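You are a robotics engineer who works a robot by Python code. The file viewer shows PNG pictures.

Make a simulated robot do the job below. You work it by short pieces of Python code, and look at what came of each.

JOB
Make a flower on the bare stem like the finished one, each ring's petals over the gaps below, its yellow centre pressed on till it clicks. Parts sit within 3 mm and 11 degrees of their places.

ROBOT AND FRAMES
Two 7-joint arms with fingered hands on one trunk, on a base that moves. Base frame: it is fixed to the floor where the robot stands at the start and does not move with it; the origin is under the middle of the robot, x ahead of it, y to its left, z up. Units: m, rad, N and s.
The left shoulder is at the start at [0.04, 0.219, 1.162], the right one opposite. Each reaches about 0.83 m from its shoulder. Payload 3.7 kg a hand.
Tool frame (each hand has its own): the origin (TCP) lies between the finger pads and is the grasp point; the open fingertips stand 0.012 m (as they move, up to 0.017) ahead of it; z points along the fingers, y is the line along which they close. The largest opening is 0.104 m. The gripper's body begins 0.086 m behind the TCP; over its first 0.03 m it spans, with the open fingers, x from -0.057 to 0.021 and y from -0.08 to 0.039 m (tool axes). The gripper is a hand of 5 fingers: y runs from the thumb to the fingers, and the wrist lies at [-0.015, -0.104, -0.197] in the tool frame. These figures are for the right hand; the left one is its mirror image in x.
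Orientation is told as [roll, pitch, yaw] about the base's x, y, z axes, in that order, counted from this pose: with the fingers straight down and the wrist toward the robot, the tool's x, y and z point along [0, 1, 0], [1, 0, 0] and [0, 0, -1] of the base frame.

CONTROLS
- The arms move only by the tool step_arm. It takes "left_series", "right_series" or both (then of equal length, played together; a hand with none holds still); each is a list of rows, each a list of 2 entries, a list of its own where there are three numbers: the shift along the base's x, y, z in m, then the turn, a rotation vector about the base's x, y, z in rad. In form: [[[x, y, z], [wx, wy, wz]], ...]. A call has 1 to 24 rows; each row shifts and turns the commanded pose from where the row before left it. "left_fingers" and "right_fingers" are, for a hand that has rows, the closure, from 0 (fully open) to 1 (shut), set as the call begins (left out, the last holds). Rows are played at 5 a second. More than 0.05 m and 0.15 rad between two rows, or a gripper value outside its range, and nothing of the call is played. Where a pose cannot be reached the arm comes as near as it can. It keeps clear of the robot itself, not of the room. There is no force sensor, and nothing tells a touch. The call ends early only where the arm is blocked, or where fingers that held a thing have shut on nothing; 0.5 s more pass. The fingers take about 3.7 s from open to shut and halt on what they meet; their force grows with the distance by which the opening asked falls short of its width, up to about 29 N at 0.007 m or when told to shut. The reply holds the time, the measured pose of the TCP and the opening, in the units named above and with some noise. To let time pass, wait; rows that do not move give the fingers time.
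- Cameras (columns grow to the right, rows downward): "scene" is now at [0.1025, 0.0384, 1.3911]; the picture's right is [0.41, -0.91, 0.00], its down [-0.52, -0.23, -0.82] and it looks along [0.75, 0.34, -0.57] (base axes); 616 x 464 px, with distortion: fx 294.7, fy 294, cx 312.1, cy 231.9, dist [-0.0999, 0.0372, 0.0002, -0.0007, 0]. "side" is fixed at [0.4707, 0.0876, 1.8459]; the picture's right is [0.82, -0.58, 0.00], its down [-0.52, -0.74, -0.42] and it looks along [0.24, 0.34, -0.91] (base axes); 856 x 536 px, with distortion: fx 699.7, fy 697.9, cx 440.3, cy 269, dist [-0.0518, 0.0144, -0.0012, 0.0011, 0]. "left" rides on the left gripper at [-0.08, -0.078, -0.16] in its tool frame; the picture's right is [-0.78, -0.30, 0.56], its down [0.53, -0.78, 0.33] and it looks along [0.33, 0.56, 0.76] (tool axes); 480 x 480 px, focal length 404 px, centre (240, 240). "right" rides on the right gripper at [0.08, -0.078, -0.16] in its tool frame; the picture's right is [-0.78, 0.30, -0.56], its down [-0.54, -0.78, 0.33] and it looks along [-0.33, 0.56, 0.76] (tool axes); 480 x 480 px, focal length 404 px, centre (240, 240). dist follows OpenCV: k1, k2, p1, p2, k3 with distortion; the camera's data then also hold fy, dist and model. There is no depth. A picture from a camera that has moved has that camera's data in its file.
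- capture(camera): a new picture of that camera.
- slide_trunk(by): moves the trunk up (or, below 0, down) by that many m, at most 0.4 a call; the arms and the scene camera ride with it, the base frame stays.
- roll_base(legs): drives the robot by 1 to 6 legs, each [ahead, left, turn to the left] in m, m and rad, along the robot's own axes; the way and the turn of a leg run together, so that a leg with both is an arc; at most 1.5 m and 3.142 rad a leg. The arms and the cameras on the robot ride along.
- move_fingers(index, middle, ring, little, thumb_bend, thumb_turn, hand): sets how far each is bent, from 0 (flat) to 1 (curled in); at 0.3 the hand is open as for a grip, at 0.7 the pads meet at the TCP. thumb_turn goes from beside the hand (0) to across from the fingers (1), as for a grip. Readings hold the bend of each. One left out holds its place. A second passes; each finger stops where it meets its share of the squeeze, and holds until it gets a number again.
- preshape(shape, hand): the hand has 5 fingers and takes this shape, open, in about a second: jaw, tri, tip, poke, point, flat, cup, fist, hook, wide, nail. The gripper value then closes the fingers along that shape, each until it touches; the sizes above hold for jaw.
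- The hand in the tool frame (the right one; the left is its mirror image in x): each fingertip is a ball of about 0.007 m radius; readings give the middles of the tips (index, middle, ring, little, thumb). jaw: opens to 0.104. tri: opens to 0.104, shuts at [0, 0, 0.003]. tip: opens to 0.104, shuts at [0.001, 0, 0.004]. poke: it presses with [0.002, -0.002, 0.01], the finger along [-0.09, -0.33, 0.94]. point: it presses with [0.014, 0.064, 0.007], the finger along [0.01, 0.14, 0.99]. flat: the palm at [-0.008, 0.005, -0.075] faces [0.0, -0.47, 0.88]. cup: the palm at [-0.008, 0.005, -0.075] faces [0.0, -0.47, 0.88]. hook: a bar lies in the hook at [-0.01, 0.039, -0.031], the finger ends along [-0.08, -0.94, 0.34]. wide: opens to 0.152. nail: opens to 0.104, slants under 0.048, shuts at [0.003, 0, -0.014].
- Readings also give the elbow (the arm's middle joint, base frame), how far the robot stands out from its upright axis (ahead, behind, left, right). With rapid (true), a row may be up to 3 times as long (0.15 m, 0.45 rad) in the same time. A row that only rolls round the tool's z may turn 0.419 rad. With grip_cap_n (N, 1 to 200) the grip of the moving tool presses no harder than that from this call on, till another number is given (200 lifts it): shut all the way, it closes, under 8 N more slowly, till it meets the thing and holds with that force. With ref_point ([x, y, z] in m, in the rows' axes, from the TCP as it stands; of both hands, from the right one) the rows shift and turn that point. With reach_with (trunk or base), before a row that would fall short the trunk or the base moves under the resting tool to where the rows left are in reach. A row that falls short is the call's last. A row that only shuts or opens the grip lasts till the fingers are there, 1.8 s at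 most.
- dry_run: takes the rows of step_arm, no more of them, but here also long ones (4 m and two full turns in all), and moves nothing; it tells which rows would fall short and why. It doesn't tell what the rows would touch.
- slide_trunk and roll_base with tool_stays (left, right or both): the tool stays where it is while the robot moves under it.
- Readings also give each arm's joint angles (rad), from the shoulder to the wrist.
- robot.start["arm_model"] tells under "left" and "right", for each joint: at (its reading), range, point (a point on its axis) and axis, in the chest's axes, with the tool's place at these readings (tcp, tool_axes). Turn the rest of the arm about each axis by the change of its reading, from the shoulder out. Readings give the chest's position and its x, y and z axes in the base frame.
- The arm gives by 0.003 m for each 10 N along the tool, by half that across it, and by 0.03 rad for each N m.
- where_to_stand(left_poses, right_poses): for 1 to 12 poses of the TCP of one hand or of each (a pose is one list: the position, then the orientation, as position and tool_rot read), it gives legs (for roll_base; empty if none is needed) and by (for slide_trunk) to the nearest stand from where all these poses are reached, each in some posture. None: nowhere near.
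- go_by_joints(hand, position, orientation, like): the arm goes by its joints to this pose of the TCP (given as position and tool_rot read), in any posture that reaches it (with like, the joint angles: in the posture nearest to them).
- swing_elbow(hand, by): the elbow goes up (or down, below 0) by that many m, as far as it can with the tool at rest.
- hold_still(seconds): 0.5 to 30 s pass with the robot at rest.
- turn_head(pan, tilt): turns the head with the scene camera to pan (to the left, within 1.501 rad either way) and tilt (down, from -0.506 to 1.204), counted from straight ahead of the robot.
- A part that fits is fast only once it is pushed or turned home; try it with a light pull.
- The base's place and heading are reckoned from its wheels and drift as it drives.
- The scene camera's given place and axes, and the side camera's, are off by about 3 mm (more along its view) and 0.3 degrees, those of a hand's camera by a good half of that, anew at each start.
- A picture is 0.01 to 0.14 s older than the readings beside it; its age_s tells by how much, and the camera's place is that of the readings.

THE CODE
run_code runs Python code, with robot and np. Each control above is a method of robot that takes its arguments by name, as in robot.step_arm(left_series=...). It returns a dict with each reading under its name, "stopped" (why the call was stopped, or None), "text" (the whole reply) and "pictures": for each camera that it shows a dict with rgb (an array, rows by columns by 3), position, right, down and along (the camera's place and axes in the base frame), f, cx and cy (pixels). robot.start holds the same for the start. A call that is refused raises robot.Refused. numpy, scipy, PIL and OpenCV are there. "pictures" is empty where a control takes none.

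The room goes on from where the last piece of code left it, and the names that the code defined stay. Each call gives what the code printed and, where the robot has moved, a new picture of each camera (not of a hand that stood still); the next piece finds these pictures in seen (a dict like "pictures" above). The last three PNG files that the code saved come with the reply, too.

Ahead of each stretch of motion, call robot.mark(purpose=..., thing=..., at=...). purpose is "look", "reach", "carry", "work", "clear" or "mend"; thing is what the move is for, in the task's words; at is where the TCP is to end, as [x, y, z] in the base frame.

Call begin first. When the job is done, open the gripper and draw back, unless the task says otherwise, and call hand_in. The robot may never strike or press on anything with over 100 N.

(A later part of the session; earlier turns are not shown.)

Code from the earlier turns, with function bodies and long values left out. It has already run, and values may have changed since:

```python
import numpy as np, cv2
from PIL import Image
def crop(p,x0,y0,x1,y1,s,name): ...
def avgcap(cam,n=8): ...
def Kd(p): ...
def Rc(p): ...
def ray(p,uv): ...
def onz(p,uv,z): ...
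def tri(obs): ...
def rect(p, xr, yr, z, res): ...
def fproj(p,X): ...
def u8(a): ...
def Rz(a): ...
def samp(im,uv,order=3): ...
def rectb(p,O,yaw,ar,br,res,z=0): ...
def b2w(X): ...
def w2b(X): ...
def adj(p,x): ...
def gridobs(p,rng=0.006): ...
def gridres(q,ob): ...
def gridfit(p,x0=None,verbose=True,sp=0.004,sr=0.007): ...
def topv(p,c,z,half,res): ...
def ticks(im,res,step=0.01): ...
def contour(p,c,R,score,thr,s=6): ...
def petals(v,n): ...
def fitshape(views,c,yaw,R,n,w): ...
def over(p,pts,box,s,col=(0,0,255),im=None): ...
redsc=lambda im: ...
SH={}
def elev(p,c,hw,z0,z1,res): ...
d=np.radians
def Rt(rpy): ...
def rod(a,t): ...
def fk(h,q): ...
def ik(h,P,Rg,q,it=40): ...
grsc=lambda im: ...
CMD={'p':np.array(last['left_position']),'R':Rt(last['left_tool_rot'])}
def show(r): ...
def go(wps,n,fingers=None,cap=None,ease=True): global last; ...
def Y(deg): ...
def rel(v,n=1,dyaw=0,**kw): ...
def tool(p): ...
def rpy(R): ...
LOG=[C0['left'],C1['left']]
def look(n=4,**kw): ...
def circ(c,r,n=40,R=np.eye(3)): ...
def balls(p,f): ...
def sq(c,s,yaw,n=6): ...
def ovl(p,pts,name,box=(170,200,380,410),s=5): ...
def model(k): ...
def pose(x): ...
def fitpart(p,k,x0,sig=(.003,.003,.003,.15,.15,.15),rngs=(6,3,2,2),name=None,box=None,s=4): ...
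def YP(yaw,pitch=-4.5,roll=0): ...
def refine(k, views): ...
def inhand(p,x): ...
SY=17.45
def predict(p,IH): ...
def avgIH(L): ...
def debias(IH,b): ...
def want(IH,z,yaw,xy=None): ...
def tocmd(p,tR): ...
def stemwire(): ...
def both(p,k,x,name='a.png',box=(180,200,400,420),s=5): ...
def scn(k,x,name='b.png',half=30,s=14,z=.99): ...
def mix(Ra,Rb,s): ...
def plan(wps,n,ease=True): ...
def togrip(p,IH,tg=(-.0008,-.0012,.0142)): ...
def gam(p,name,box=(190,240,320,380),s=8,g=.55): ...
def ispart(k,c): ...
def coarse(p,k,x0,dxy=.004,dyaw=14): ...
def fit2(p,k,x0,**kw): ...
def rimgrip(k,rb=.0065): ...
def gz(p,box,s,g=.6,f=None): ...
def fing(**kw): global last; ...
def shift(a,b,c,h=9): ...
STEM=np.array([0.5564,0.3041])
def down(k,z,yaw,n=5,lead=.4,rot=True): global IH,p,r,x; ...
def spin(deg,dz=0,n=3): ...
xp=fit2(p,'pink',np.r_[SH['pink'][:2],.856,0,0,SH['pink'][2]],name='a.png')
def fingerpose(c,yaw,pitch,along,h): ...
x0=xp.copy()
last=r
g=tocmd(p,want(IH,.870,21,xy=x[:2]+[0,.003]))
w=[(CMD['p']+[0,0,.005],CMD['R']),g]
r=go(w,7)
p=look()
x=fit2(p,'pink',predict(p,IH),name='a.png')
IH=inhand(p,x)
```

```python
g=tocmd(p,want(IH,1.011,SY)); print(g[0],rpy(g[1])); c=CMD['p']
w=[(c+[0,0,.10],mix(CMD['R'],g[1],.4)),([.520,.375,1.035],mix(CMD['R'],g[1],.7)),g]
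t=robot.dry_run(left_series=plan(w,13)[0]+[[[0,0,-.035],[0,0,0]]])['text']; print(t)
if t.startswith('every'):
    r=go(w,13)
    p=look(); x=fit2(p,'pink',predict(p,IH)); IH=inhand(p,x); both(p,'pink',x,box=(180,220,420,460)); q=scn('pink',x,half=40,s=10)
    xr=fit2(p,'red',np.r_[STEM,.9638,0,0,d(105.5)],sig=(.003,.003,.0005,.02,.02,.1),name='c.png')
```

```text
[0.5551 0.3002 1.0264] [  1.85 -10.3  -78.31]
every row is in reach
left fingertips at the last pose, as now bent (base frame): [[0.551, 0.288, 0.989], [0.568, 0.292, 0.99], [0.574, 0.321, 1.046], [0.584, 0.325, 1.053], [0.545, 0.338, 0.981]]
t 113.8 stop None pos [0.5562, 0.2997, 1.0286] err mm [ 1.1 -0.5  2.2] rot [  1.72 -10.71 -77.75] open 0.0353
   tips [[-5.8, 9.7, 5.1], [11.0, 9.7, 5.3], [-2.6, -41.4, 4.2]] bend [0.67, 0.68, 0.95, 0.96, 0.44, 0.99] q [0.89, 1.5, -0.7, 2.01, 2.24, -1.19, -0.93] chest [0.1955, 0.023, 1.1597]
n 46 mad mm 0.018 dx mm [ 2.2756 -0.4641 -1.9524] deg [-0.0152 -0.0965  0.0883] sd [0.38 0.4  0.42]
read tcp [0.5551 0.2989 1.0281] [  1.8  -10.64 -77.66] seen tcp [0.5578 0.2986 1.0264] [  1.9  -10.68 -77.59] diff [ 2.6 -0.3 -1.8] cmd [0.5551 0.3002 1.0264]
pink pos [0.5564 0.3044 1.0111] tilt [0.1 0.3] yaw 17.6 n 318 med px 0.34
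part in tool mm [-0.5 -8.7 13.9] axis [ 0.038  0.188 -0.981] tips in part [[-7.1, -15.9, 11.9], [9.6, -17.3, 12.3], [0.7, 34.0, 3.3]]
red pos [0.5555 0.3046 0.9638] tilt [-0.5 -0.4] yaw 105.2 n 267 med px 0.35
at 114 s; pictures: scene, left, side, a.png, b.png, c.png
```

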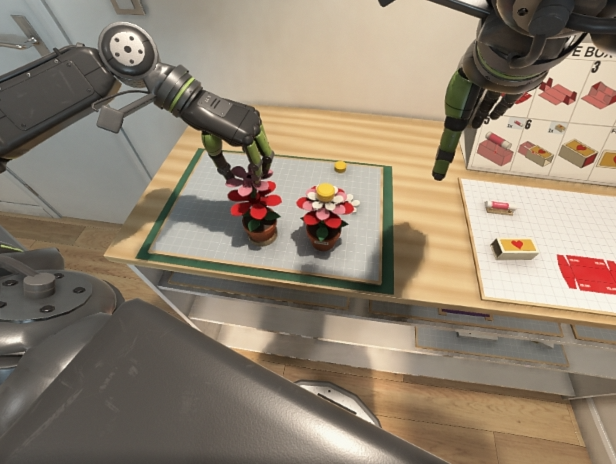

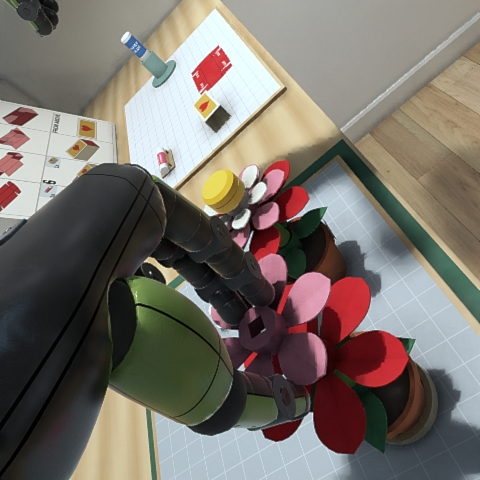

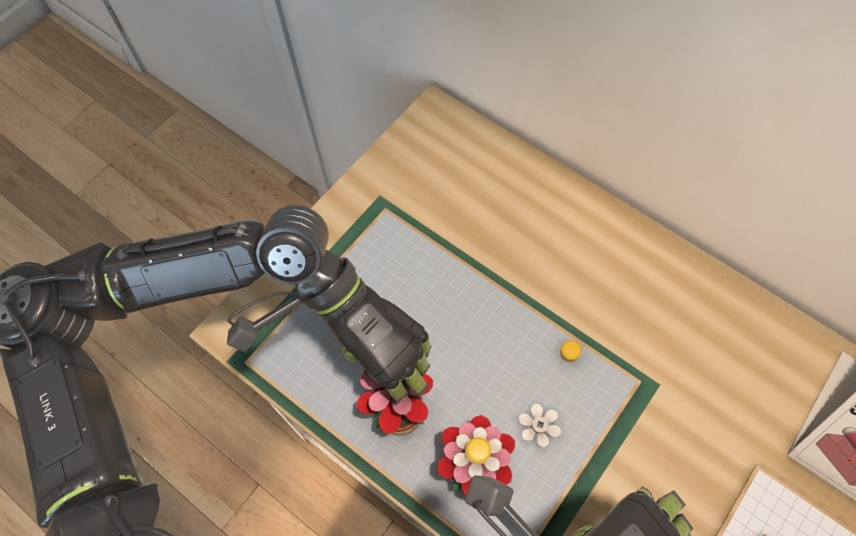

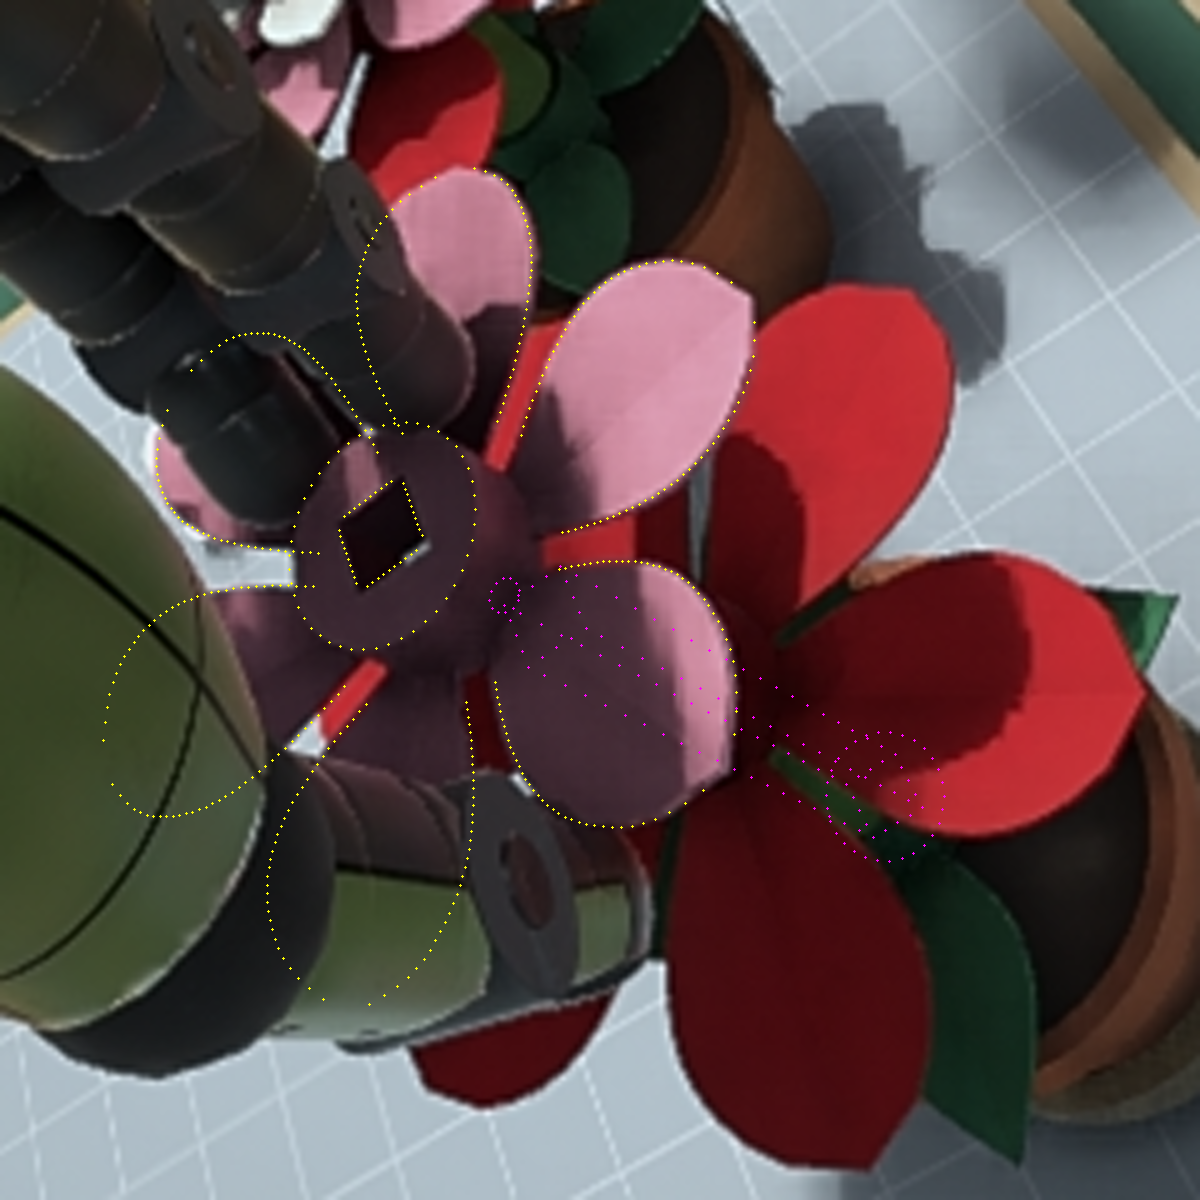

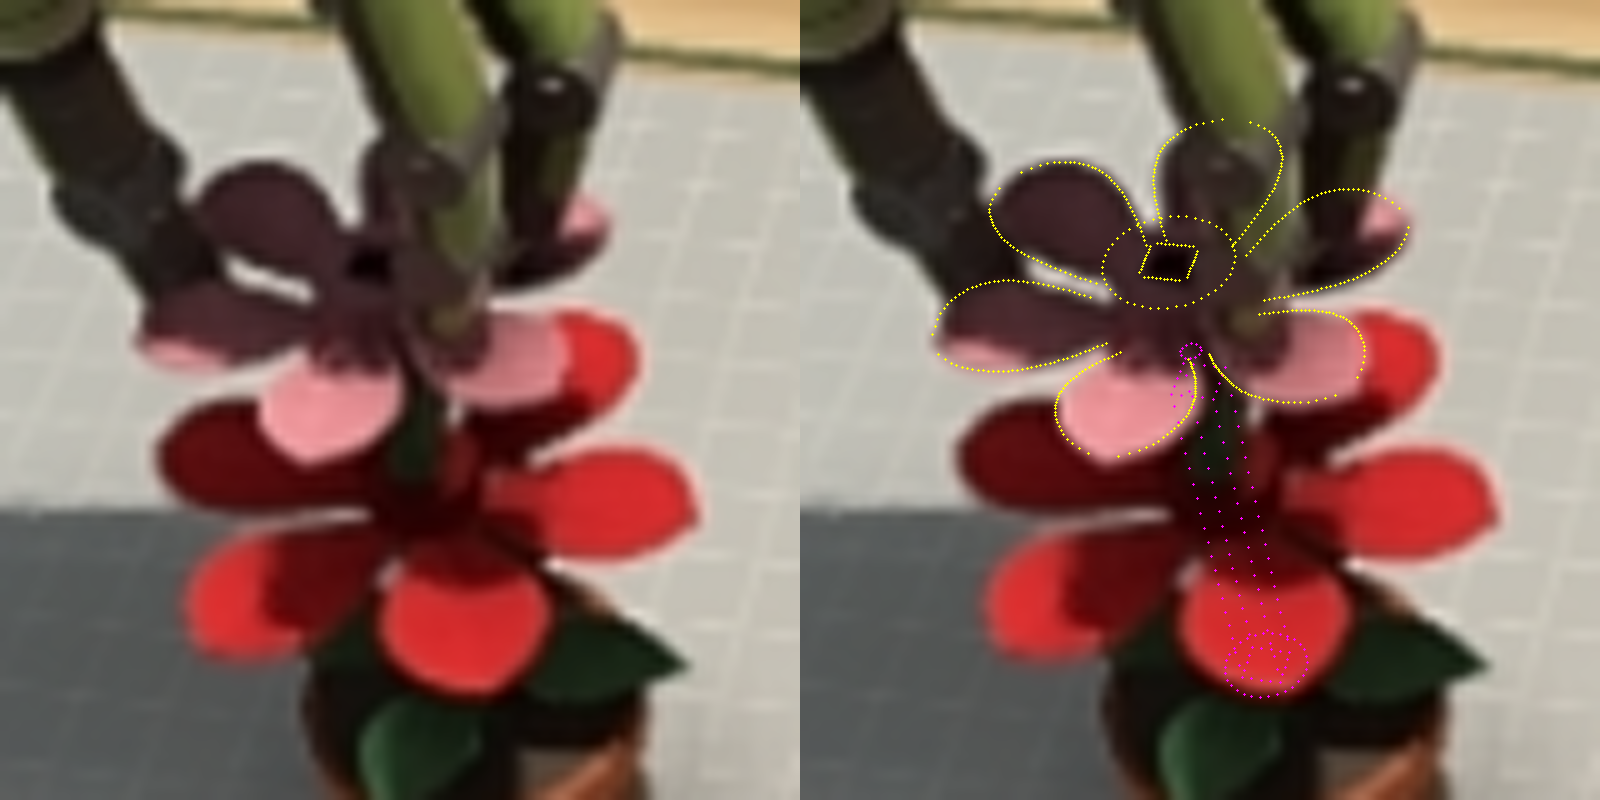

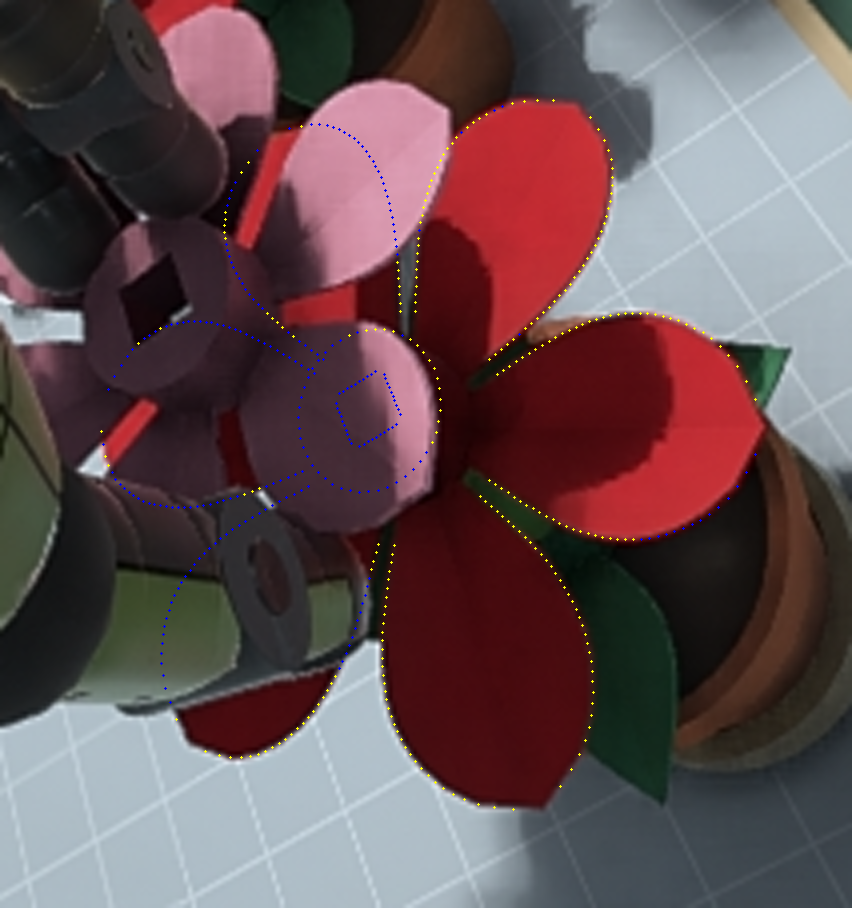

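```python
STEM=np.array([0.5559,0.3044]); SY2=16.4
down('pink',.998,SY2,n=4)
if x[2]<.9995 and np.linalg.norm(x[3:5])<d(2.5):
    down('pink',.990,SY2,n=4,lead=.2,rot=False)
both(p,'pink',x,box=(180,220,420,460)); gam(p,'b.png',box=(150,200,400,480),s=4,g=.6)
```

```text
t 114.8 stop None pos [0.5536, 0.2991, 1.0161] err mm [-0.7 -1.1  2.8] rot [  2.23 -10.77 -79.24] open 0.0353
   tips [[-5.8, 9.7, 5.1], [11.0, 9.7, 5.3], [-2.6, -41.4, 4.2]] bend [0.67, 0.68, 0.95, 0.96, 0.44, 0.99] q [0.86, 1.51, -0.72, 2.01, 2.24, -1.18, -0.99] chest [0.1953, 0.023, 1.1597]
n 49 mad mm 0.03 dx mm [ 1.206  -0.8079 -1.358 ] deg [ 0.1111 -0.1874  0.1763] sd [0.29 0.35 0.35]
read tcp [0.5546 0.2989 1.0148] [  2.1  -10.73 -79.31] seen tcp [0.5566 0.2987 1.0137] [  2.31 -10.65 -79.17] diff [ 1.9 -0.2 -1.2] cmd [0.5543 0.3002 1.0133]
pink pos [0.5555 0.3046 0.9984] tilt [ 0.4 -0. ] yaw 16.2 n 314 med px 0.33
part in tool mm [-0.5 -8.7 13.9] axis [ 0.038  0.191 -0.981] tips in part [[-7.1, -15.9, 11.9], [9.6, -17.3, 12.3], [0.7, 34.0, 3.1]]
t 115.9 stop None pos [0.5552, 0.2999, 1.0078] err mm [ 0.5 -0.1  2.9] rot [  2.06 -10.66 -79.3 ] open 0.0353
   tips [[-5.8, 9.7, 5.1], [11.0, 9.7, 5.3], [-2.6, -40.0, 3.3]] bend [0.67, 0.68, 0.95, 0.96, 0.44, 0.99] q [0.84, 1.51, -0.73, 2.02, 2.23, -1.15, -1.01] chest [0.1953, 0.0231, 1.1597]
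n 52 mad mm 0.026 dx mm [ 2.4881 -1.1911 -1.3595] deg [ 0.0523 -0.1272  0.1015] sd [0.28 0.31 0.35]
read tcp [0.5542 0.2992 1.0059] [  2.14 -10.68 -79.25] seen tcp [0.5572 0.2983 1.0047] [  2.28 -10.65 -79.18] diff [ 3.  -0.9 -1.2] cmd [0.5547 0.3    1.0049]
pink pos [0.5564 0.304  0.9891] tilt [ 0.3 -0.2] yaw 16.6 n 329 med px 0.3
part in tool mm [-0.2 -8.5 14.2] axis [ 0.035  0.19  -0.981] tips in part [[-7.5, -15.5, 12.2], [9.3, -17.1, 12.6], [0.6, 33.1, 4.7]]
at 116 s; pictures: scene, left, side, a.png, b.png
```

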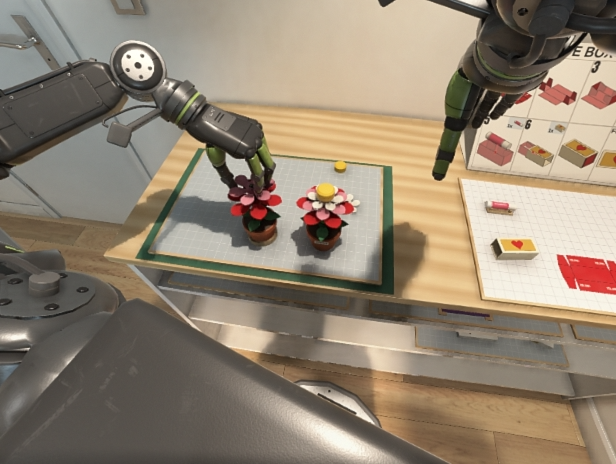

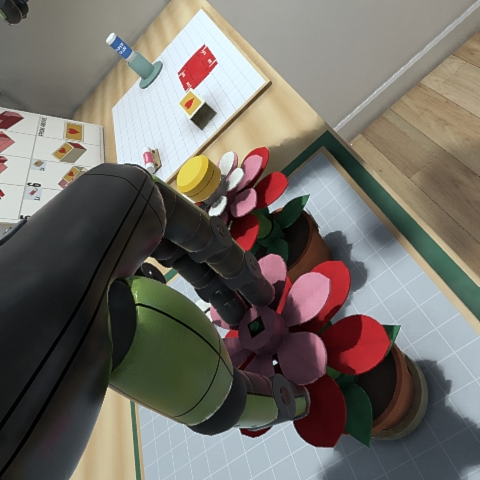

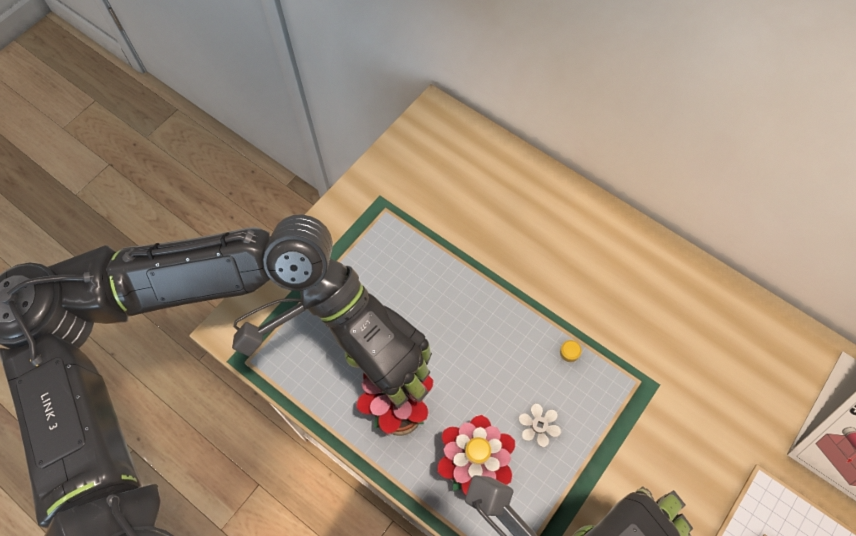

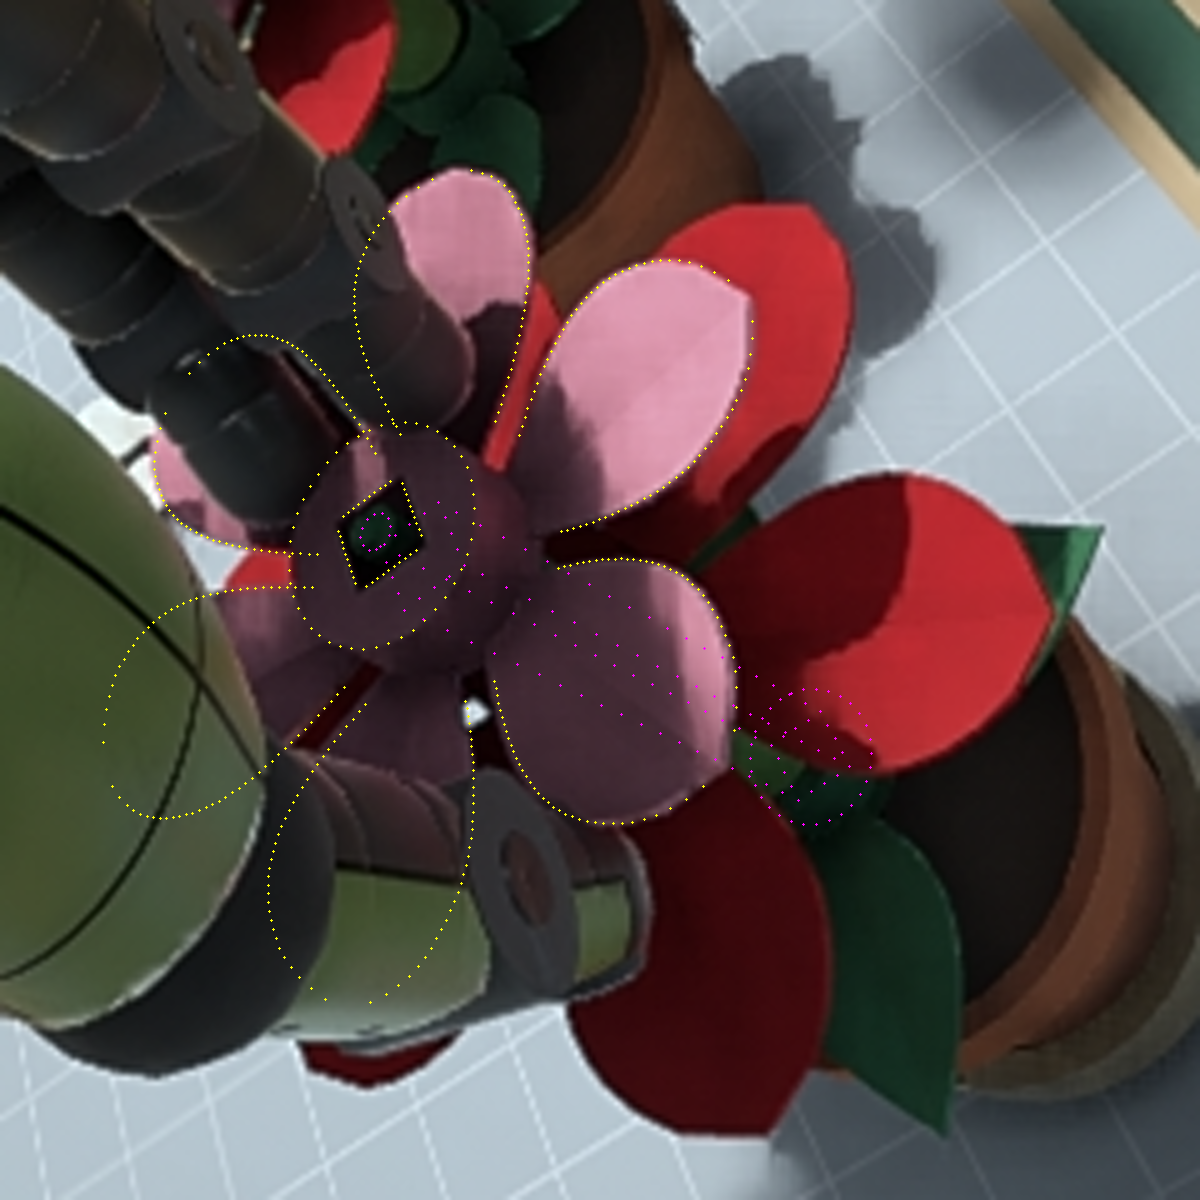

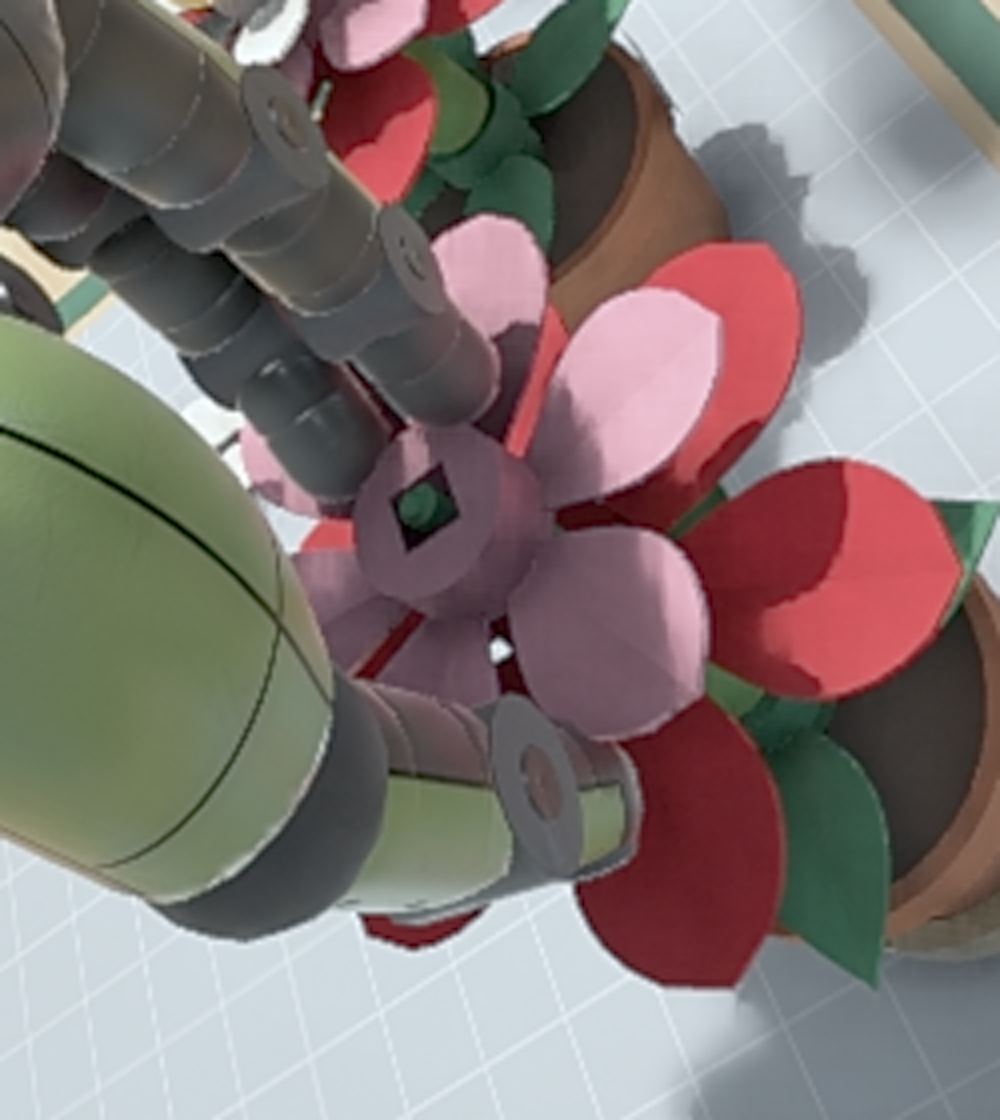

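```python
robot.mark(purpose="carry",thing="pink petal ring",at=[0.5547,0.300,0.9945])
down('pink',.9785,SY2,n=4,rot=False)
both(p,'pink',x); q=scn('pink',x)
```

```text
t 117.2 stop None pos [0.5552, 0.2996, 0.9955] err mm [ 0.9 -0.7  1.3] rot [  2.06 -10.66 -79.3 ] open 0.0368
   tips [[-4.8, 10.2, 4.0], [10.5, 9.0, 4.2], [0.1, -42.3, 1.6]] bend [0.68, 0.68, 0.95, 0.96, 0.47, 1.0] q [0.82, 1.51, -0.75, 2.02, 2.23, -1.13, -1.03] chest [0.1953, 0.0229, 1.1597]
n 47 mad mm 0.039 dx mm [ 2.0016 -1.9758 -1.7268] deg [ 0.1216 -0.2349  0.1283] sd [0.28 0.25 0.36]
read tcp [0.5541 0.2997 0.9955] [  1.99 -10.72 -79.26] seen tcp [0.5569 0.2982 0.994 ] [  2.25 -10.65 -79.18] diff [ 2.8 -1.4 -1.5] cmd [0.5543 0.3003 0.9942]
pink pos [0.5565 0.3051 0.98  ] tilt [1.8 0.6] yaw 15.3 n 306 med px 0.34
part in tool mm [ 0.4 -9.3 12.5] axis [ 0.043  0.218 -0.975] tips in part [[-6.9, -16.7, 12.3], [8.5, -16.6, 12.5], [2.0, 34.6, 3.4]]
at 117 s; pictures: scene, left, side, a.png, b.png
```

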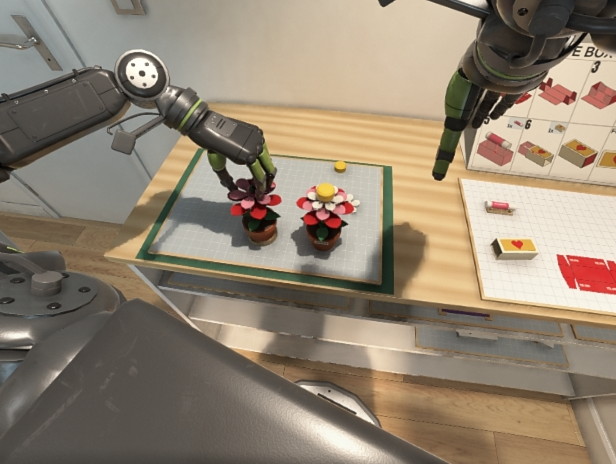

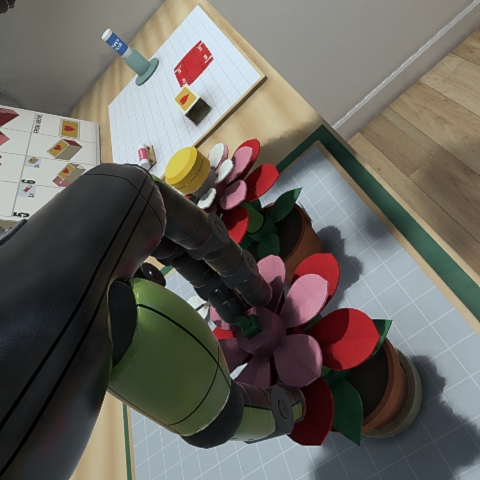

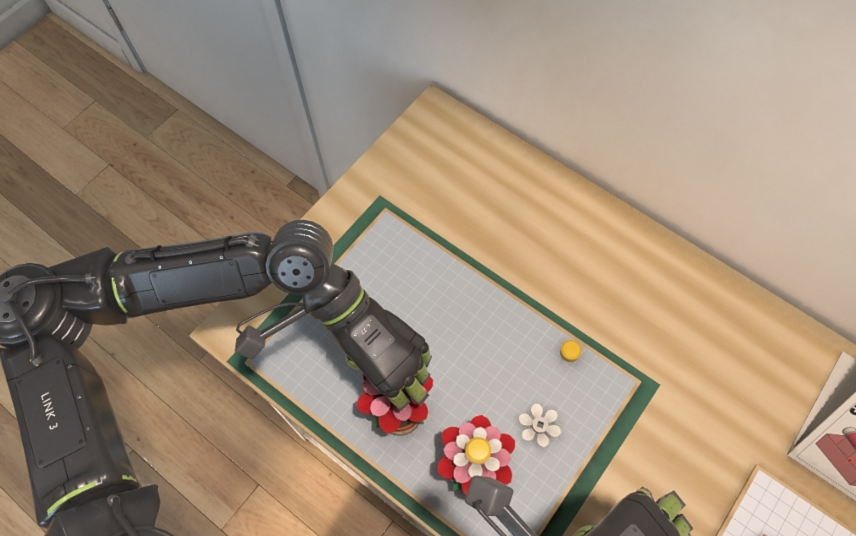

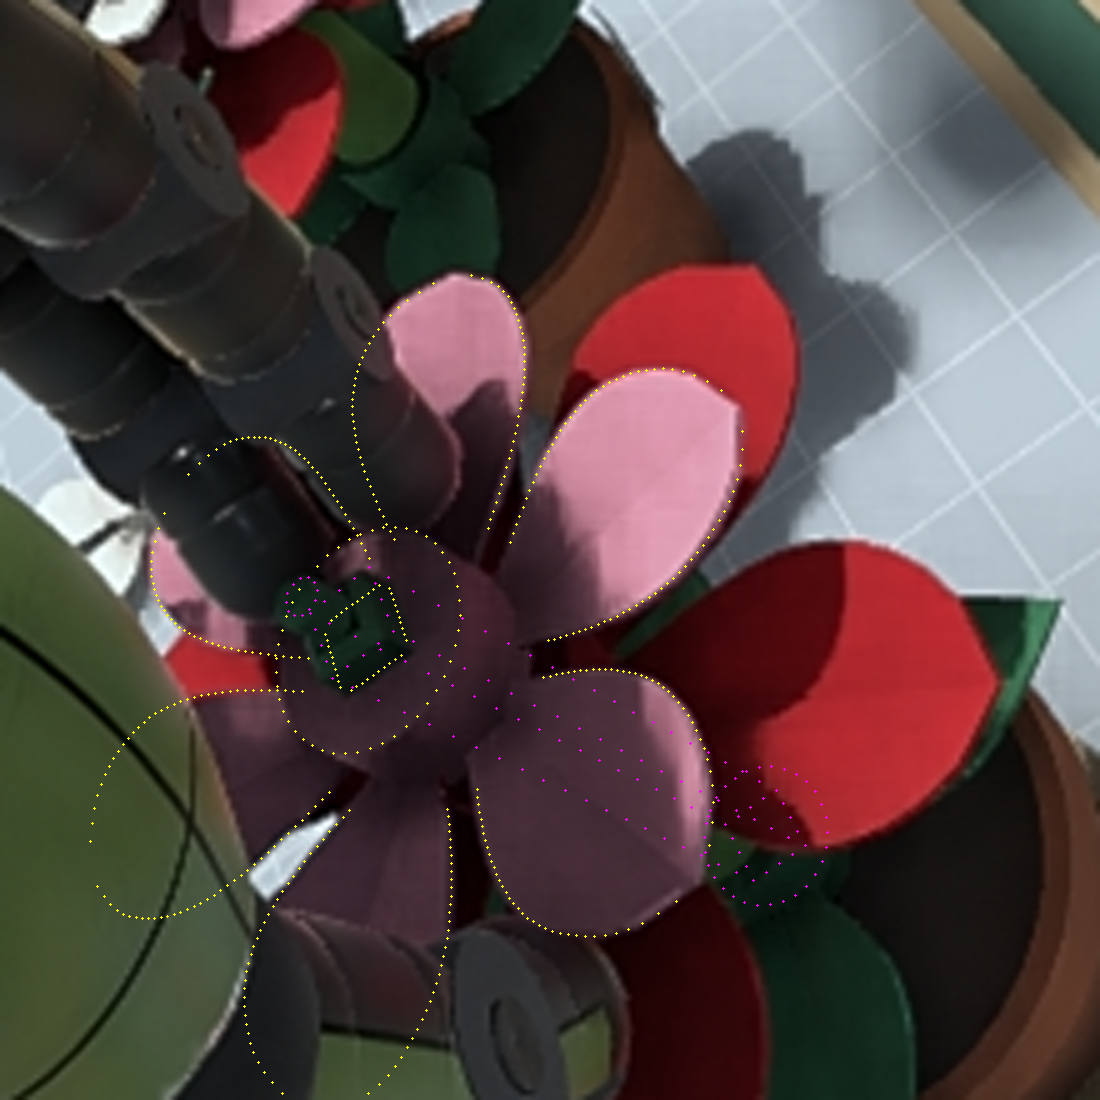

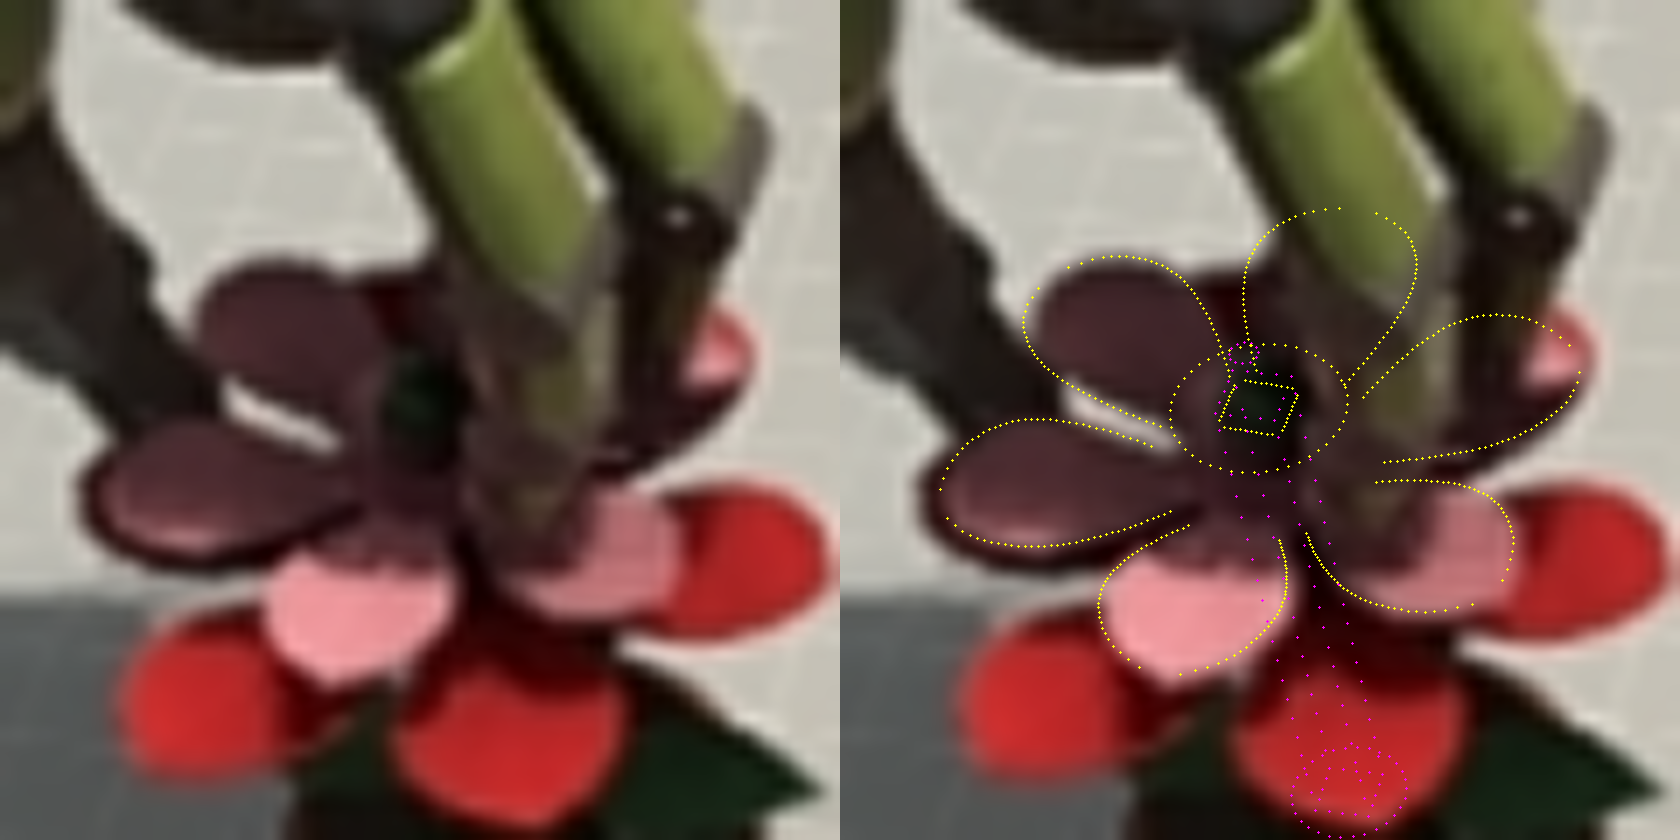

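```python
robot.mark(purpose="clear",thing="pink petal ring",at=[0.5547,0.300,1.05])
fing(thumb_bend=0.385)
p=look(); x0=x.copy(); x0[2]=.977; x0[3:5]=0; x0[:2]=STEM; x=fit2(p,'pink',x0); IH=inhand(p,x)
both(p,'pink',x); q=scn('pink',x)
```

```text
t 118.5 stop None pos [0.5551, 0.3007, 0.9961] err mm [0.8 0.4 1.9] rot [  2.06 -10.66 -79.3 ] open 0.0476
   tips [[-6.7, 9.8, 4.6], [10.5, 9.0, 4.2], [-3.0, -52.7, 2.1]] bend [0.67, 0.69, 0.95, 0.96, 0.39, 0.98] q [0.82, 1.52, -0.75, 2.02, 2.23, -1.12, -1.03] chest [0.1954, 0.0231, 1.1597]
n 44 mad mm 0.025 dx mm [ 2.6356 -1.3654 -1.5684] deg [ 0.1414 -0.122   0.1364] sd [0.29 0.31 0.39]
read tcp [0.5531 0.2993 0.9953] [  2.15 -10.76 -79.26] seen tcp [0.5562 0.2985 0.9937] [  2.3  -10.65 -79.15] diff [ 3.1 -0.8 -1.6] cmd [0.5543 0.3003 0.9942]
pink pos [0.5555 0.3056 0.9753] tilt [0.  0.2] yaw 18.3 n 313 med px 0.33
part in tool mm [ -0.  -10.4  16.8] axis [ 0.042  0.185 -0.982] tips in part [[-9.4, -16.5, 15.4], [7.7, -17.8, 16.4], [2.2, 44.4, 6.5]]
at 118 s; pictures: scene, left, side, a.png, b.png
```

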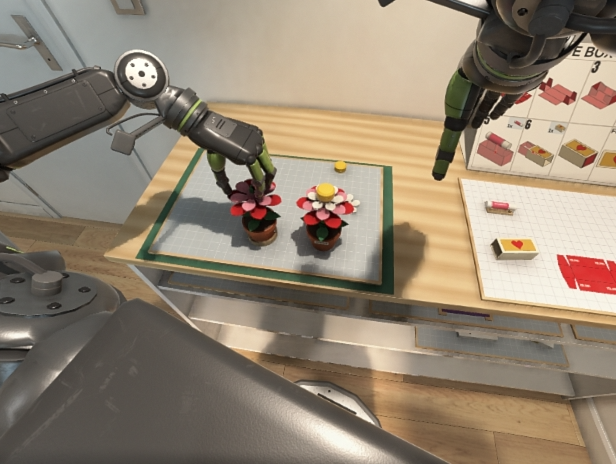

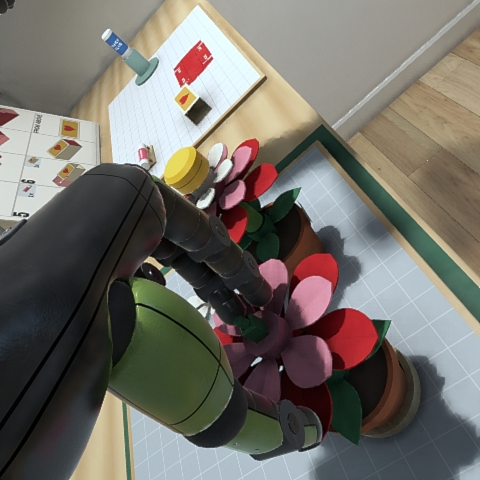

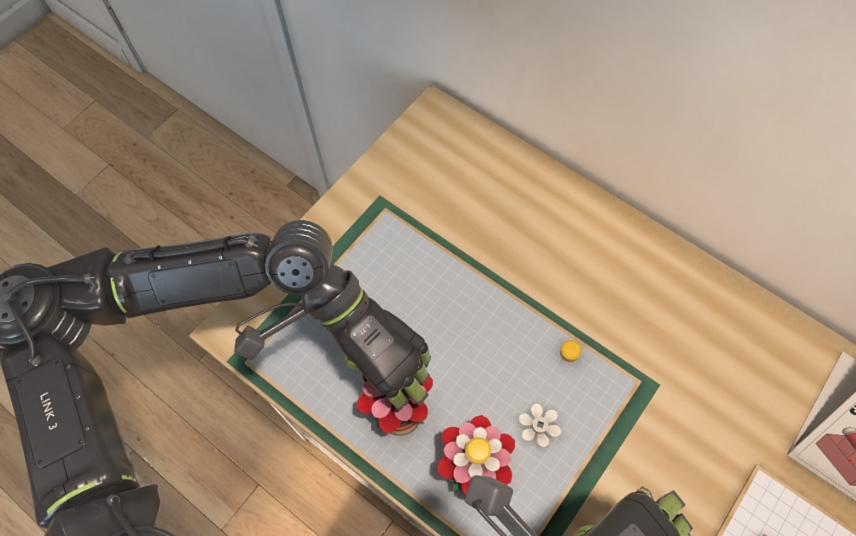

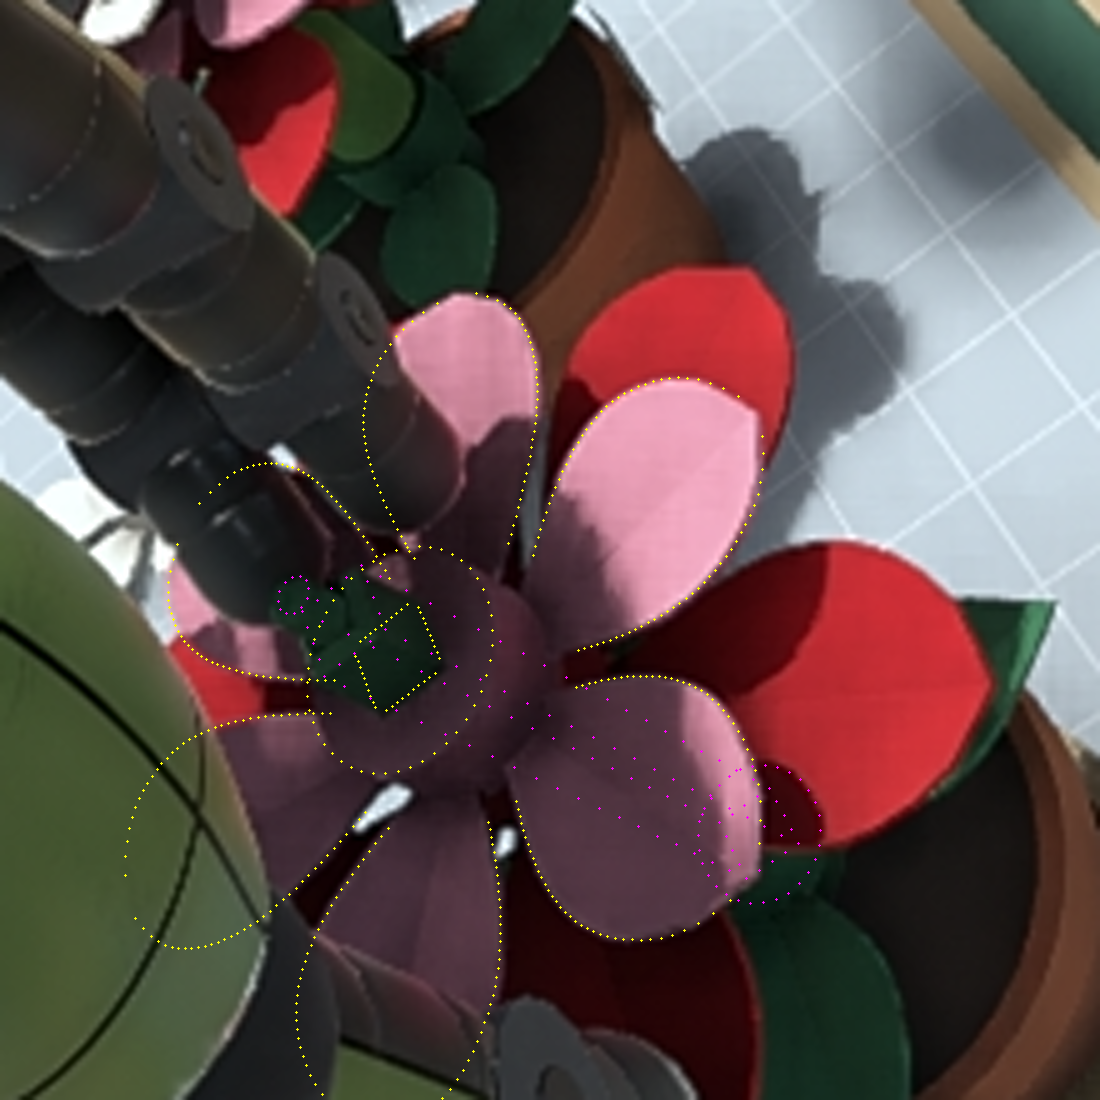

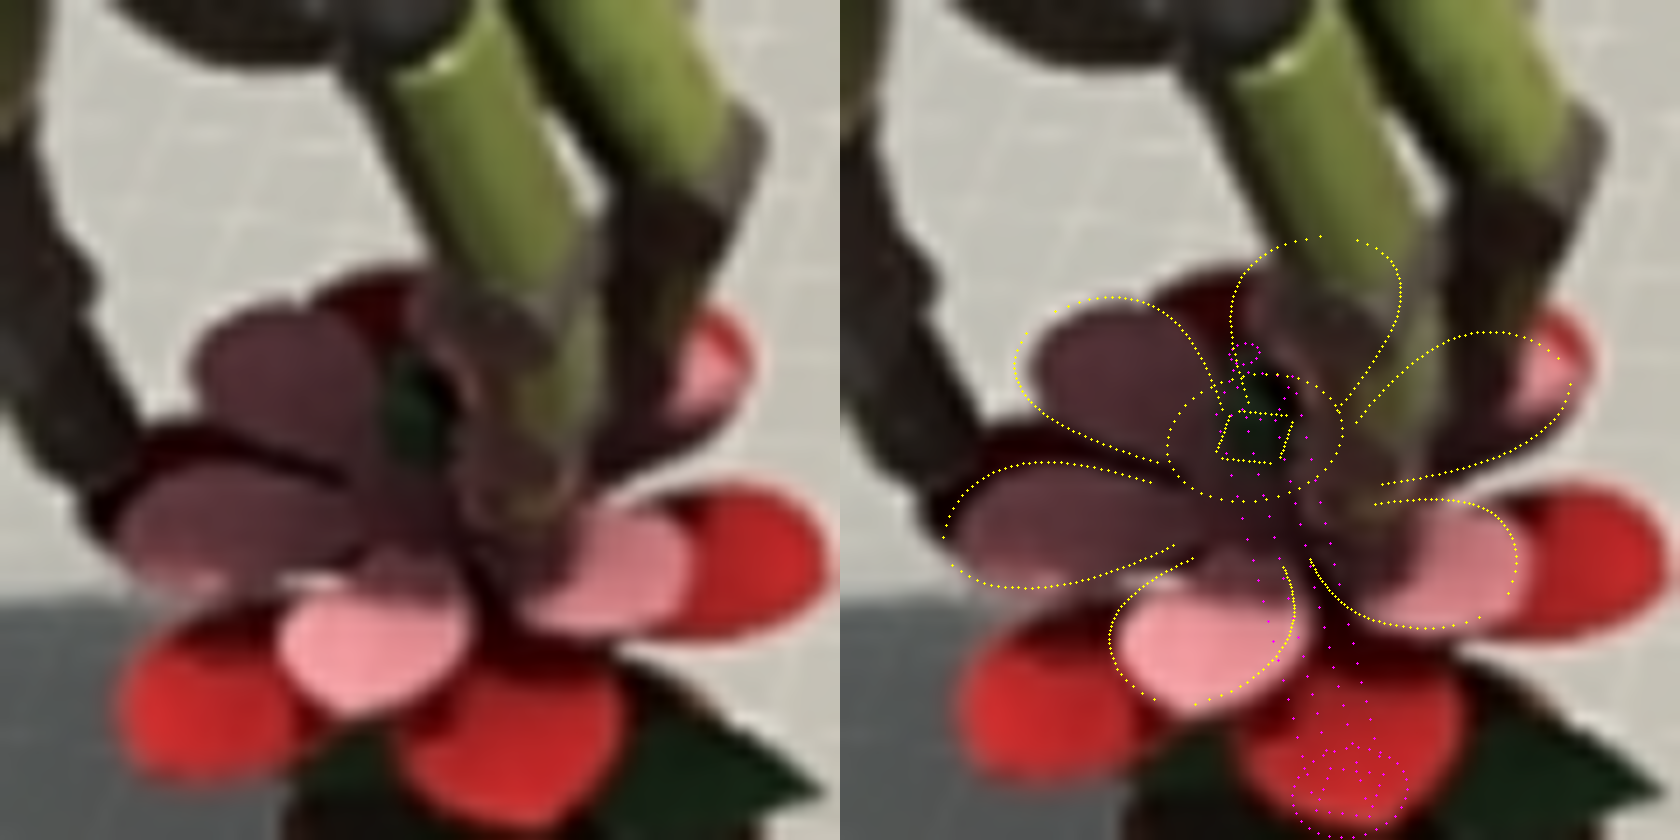

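```python
for k in SH: print(k,SH[k][:2],np.degrees(SH[k][2]),SH[k][3:]*1000)
ims=[]
for i,q in enumerate(LOG):
    u=fproj(q,np.array([.7068,.1761,.862]))[0]
    if 30<u[0]<450 and 30<u[1]<450:
        u=u.astype(int); 
        c=cv2.getRectSubPix(q['rgb'],(100,100),(float(u[0]),float(u[1]))); c=cv2.resize(c,None,fx=2,fy=2,interpolation=cv2.INTER_CUBIC); cv2.putText(c,str(i),(5,20),0,.7,(255,255,0),2); ims.append(c)
while len(ims)%8: ims.append(ims[0]*0)
Image.fromarray(np.vstack([np.hstack(ims[i:i+8]) for i in range(0,len(ims),8)])).save('a.png')
```

```text
pink [0.5051 0.4134] 22.679546653412892 [41.2411  4.2591  7.7415 10.2335 11.048   9.0192  4.9156  2.4842  6.0899
  8.2289  7.7249]
red [0.7226 0.3109] 25.94925182415104 [51.3426  5.1871  9.3145 12.7294 13.9137 11.5824  6.2918  3.1096  6.1675
  8.1419  7.3048]
leaf [0.652  0.4775] 44.46776011975192 [46.1672  5.0455  9.2853 10.7291  9.3411  5.3714  1.9724  3.1963  6.1826
  7.9641  8.3219]
at 118 s; pictures: a.png
```

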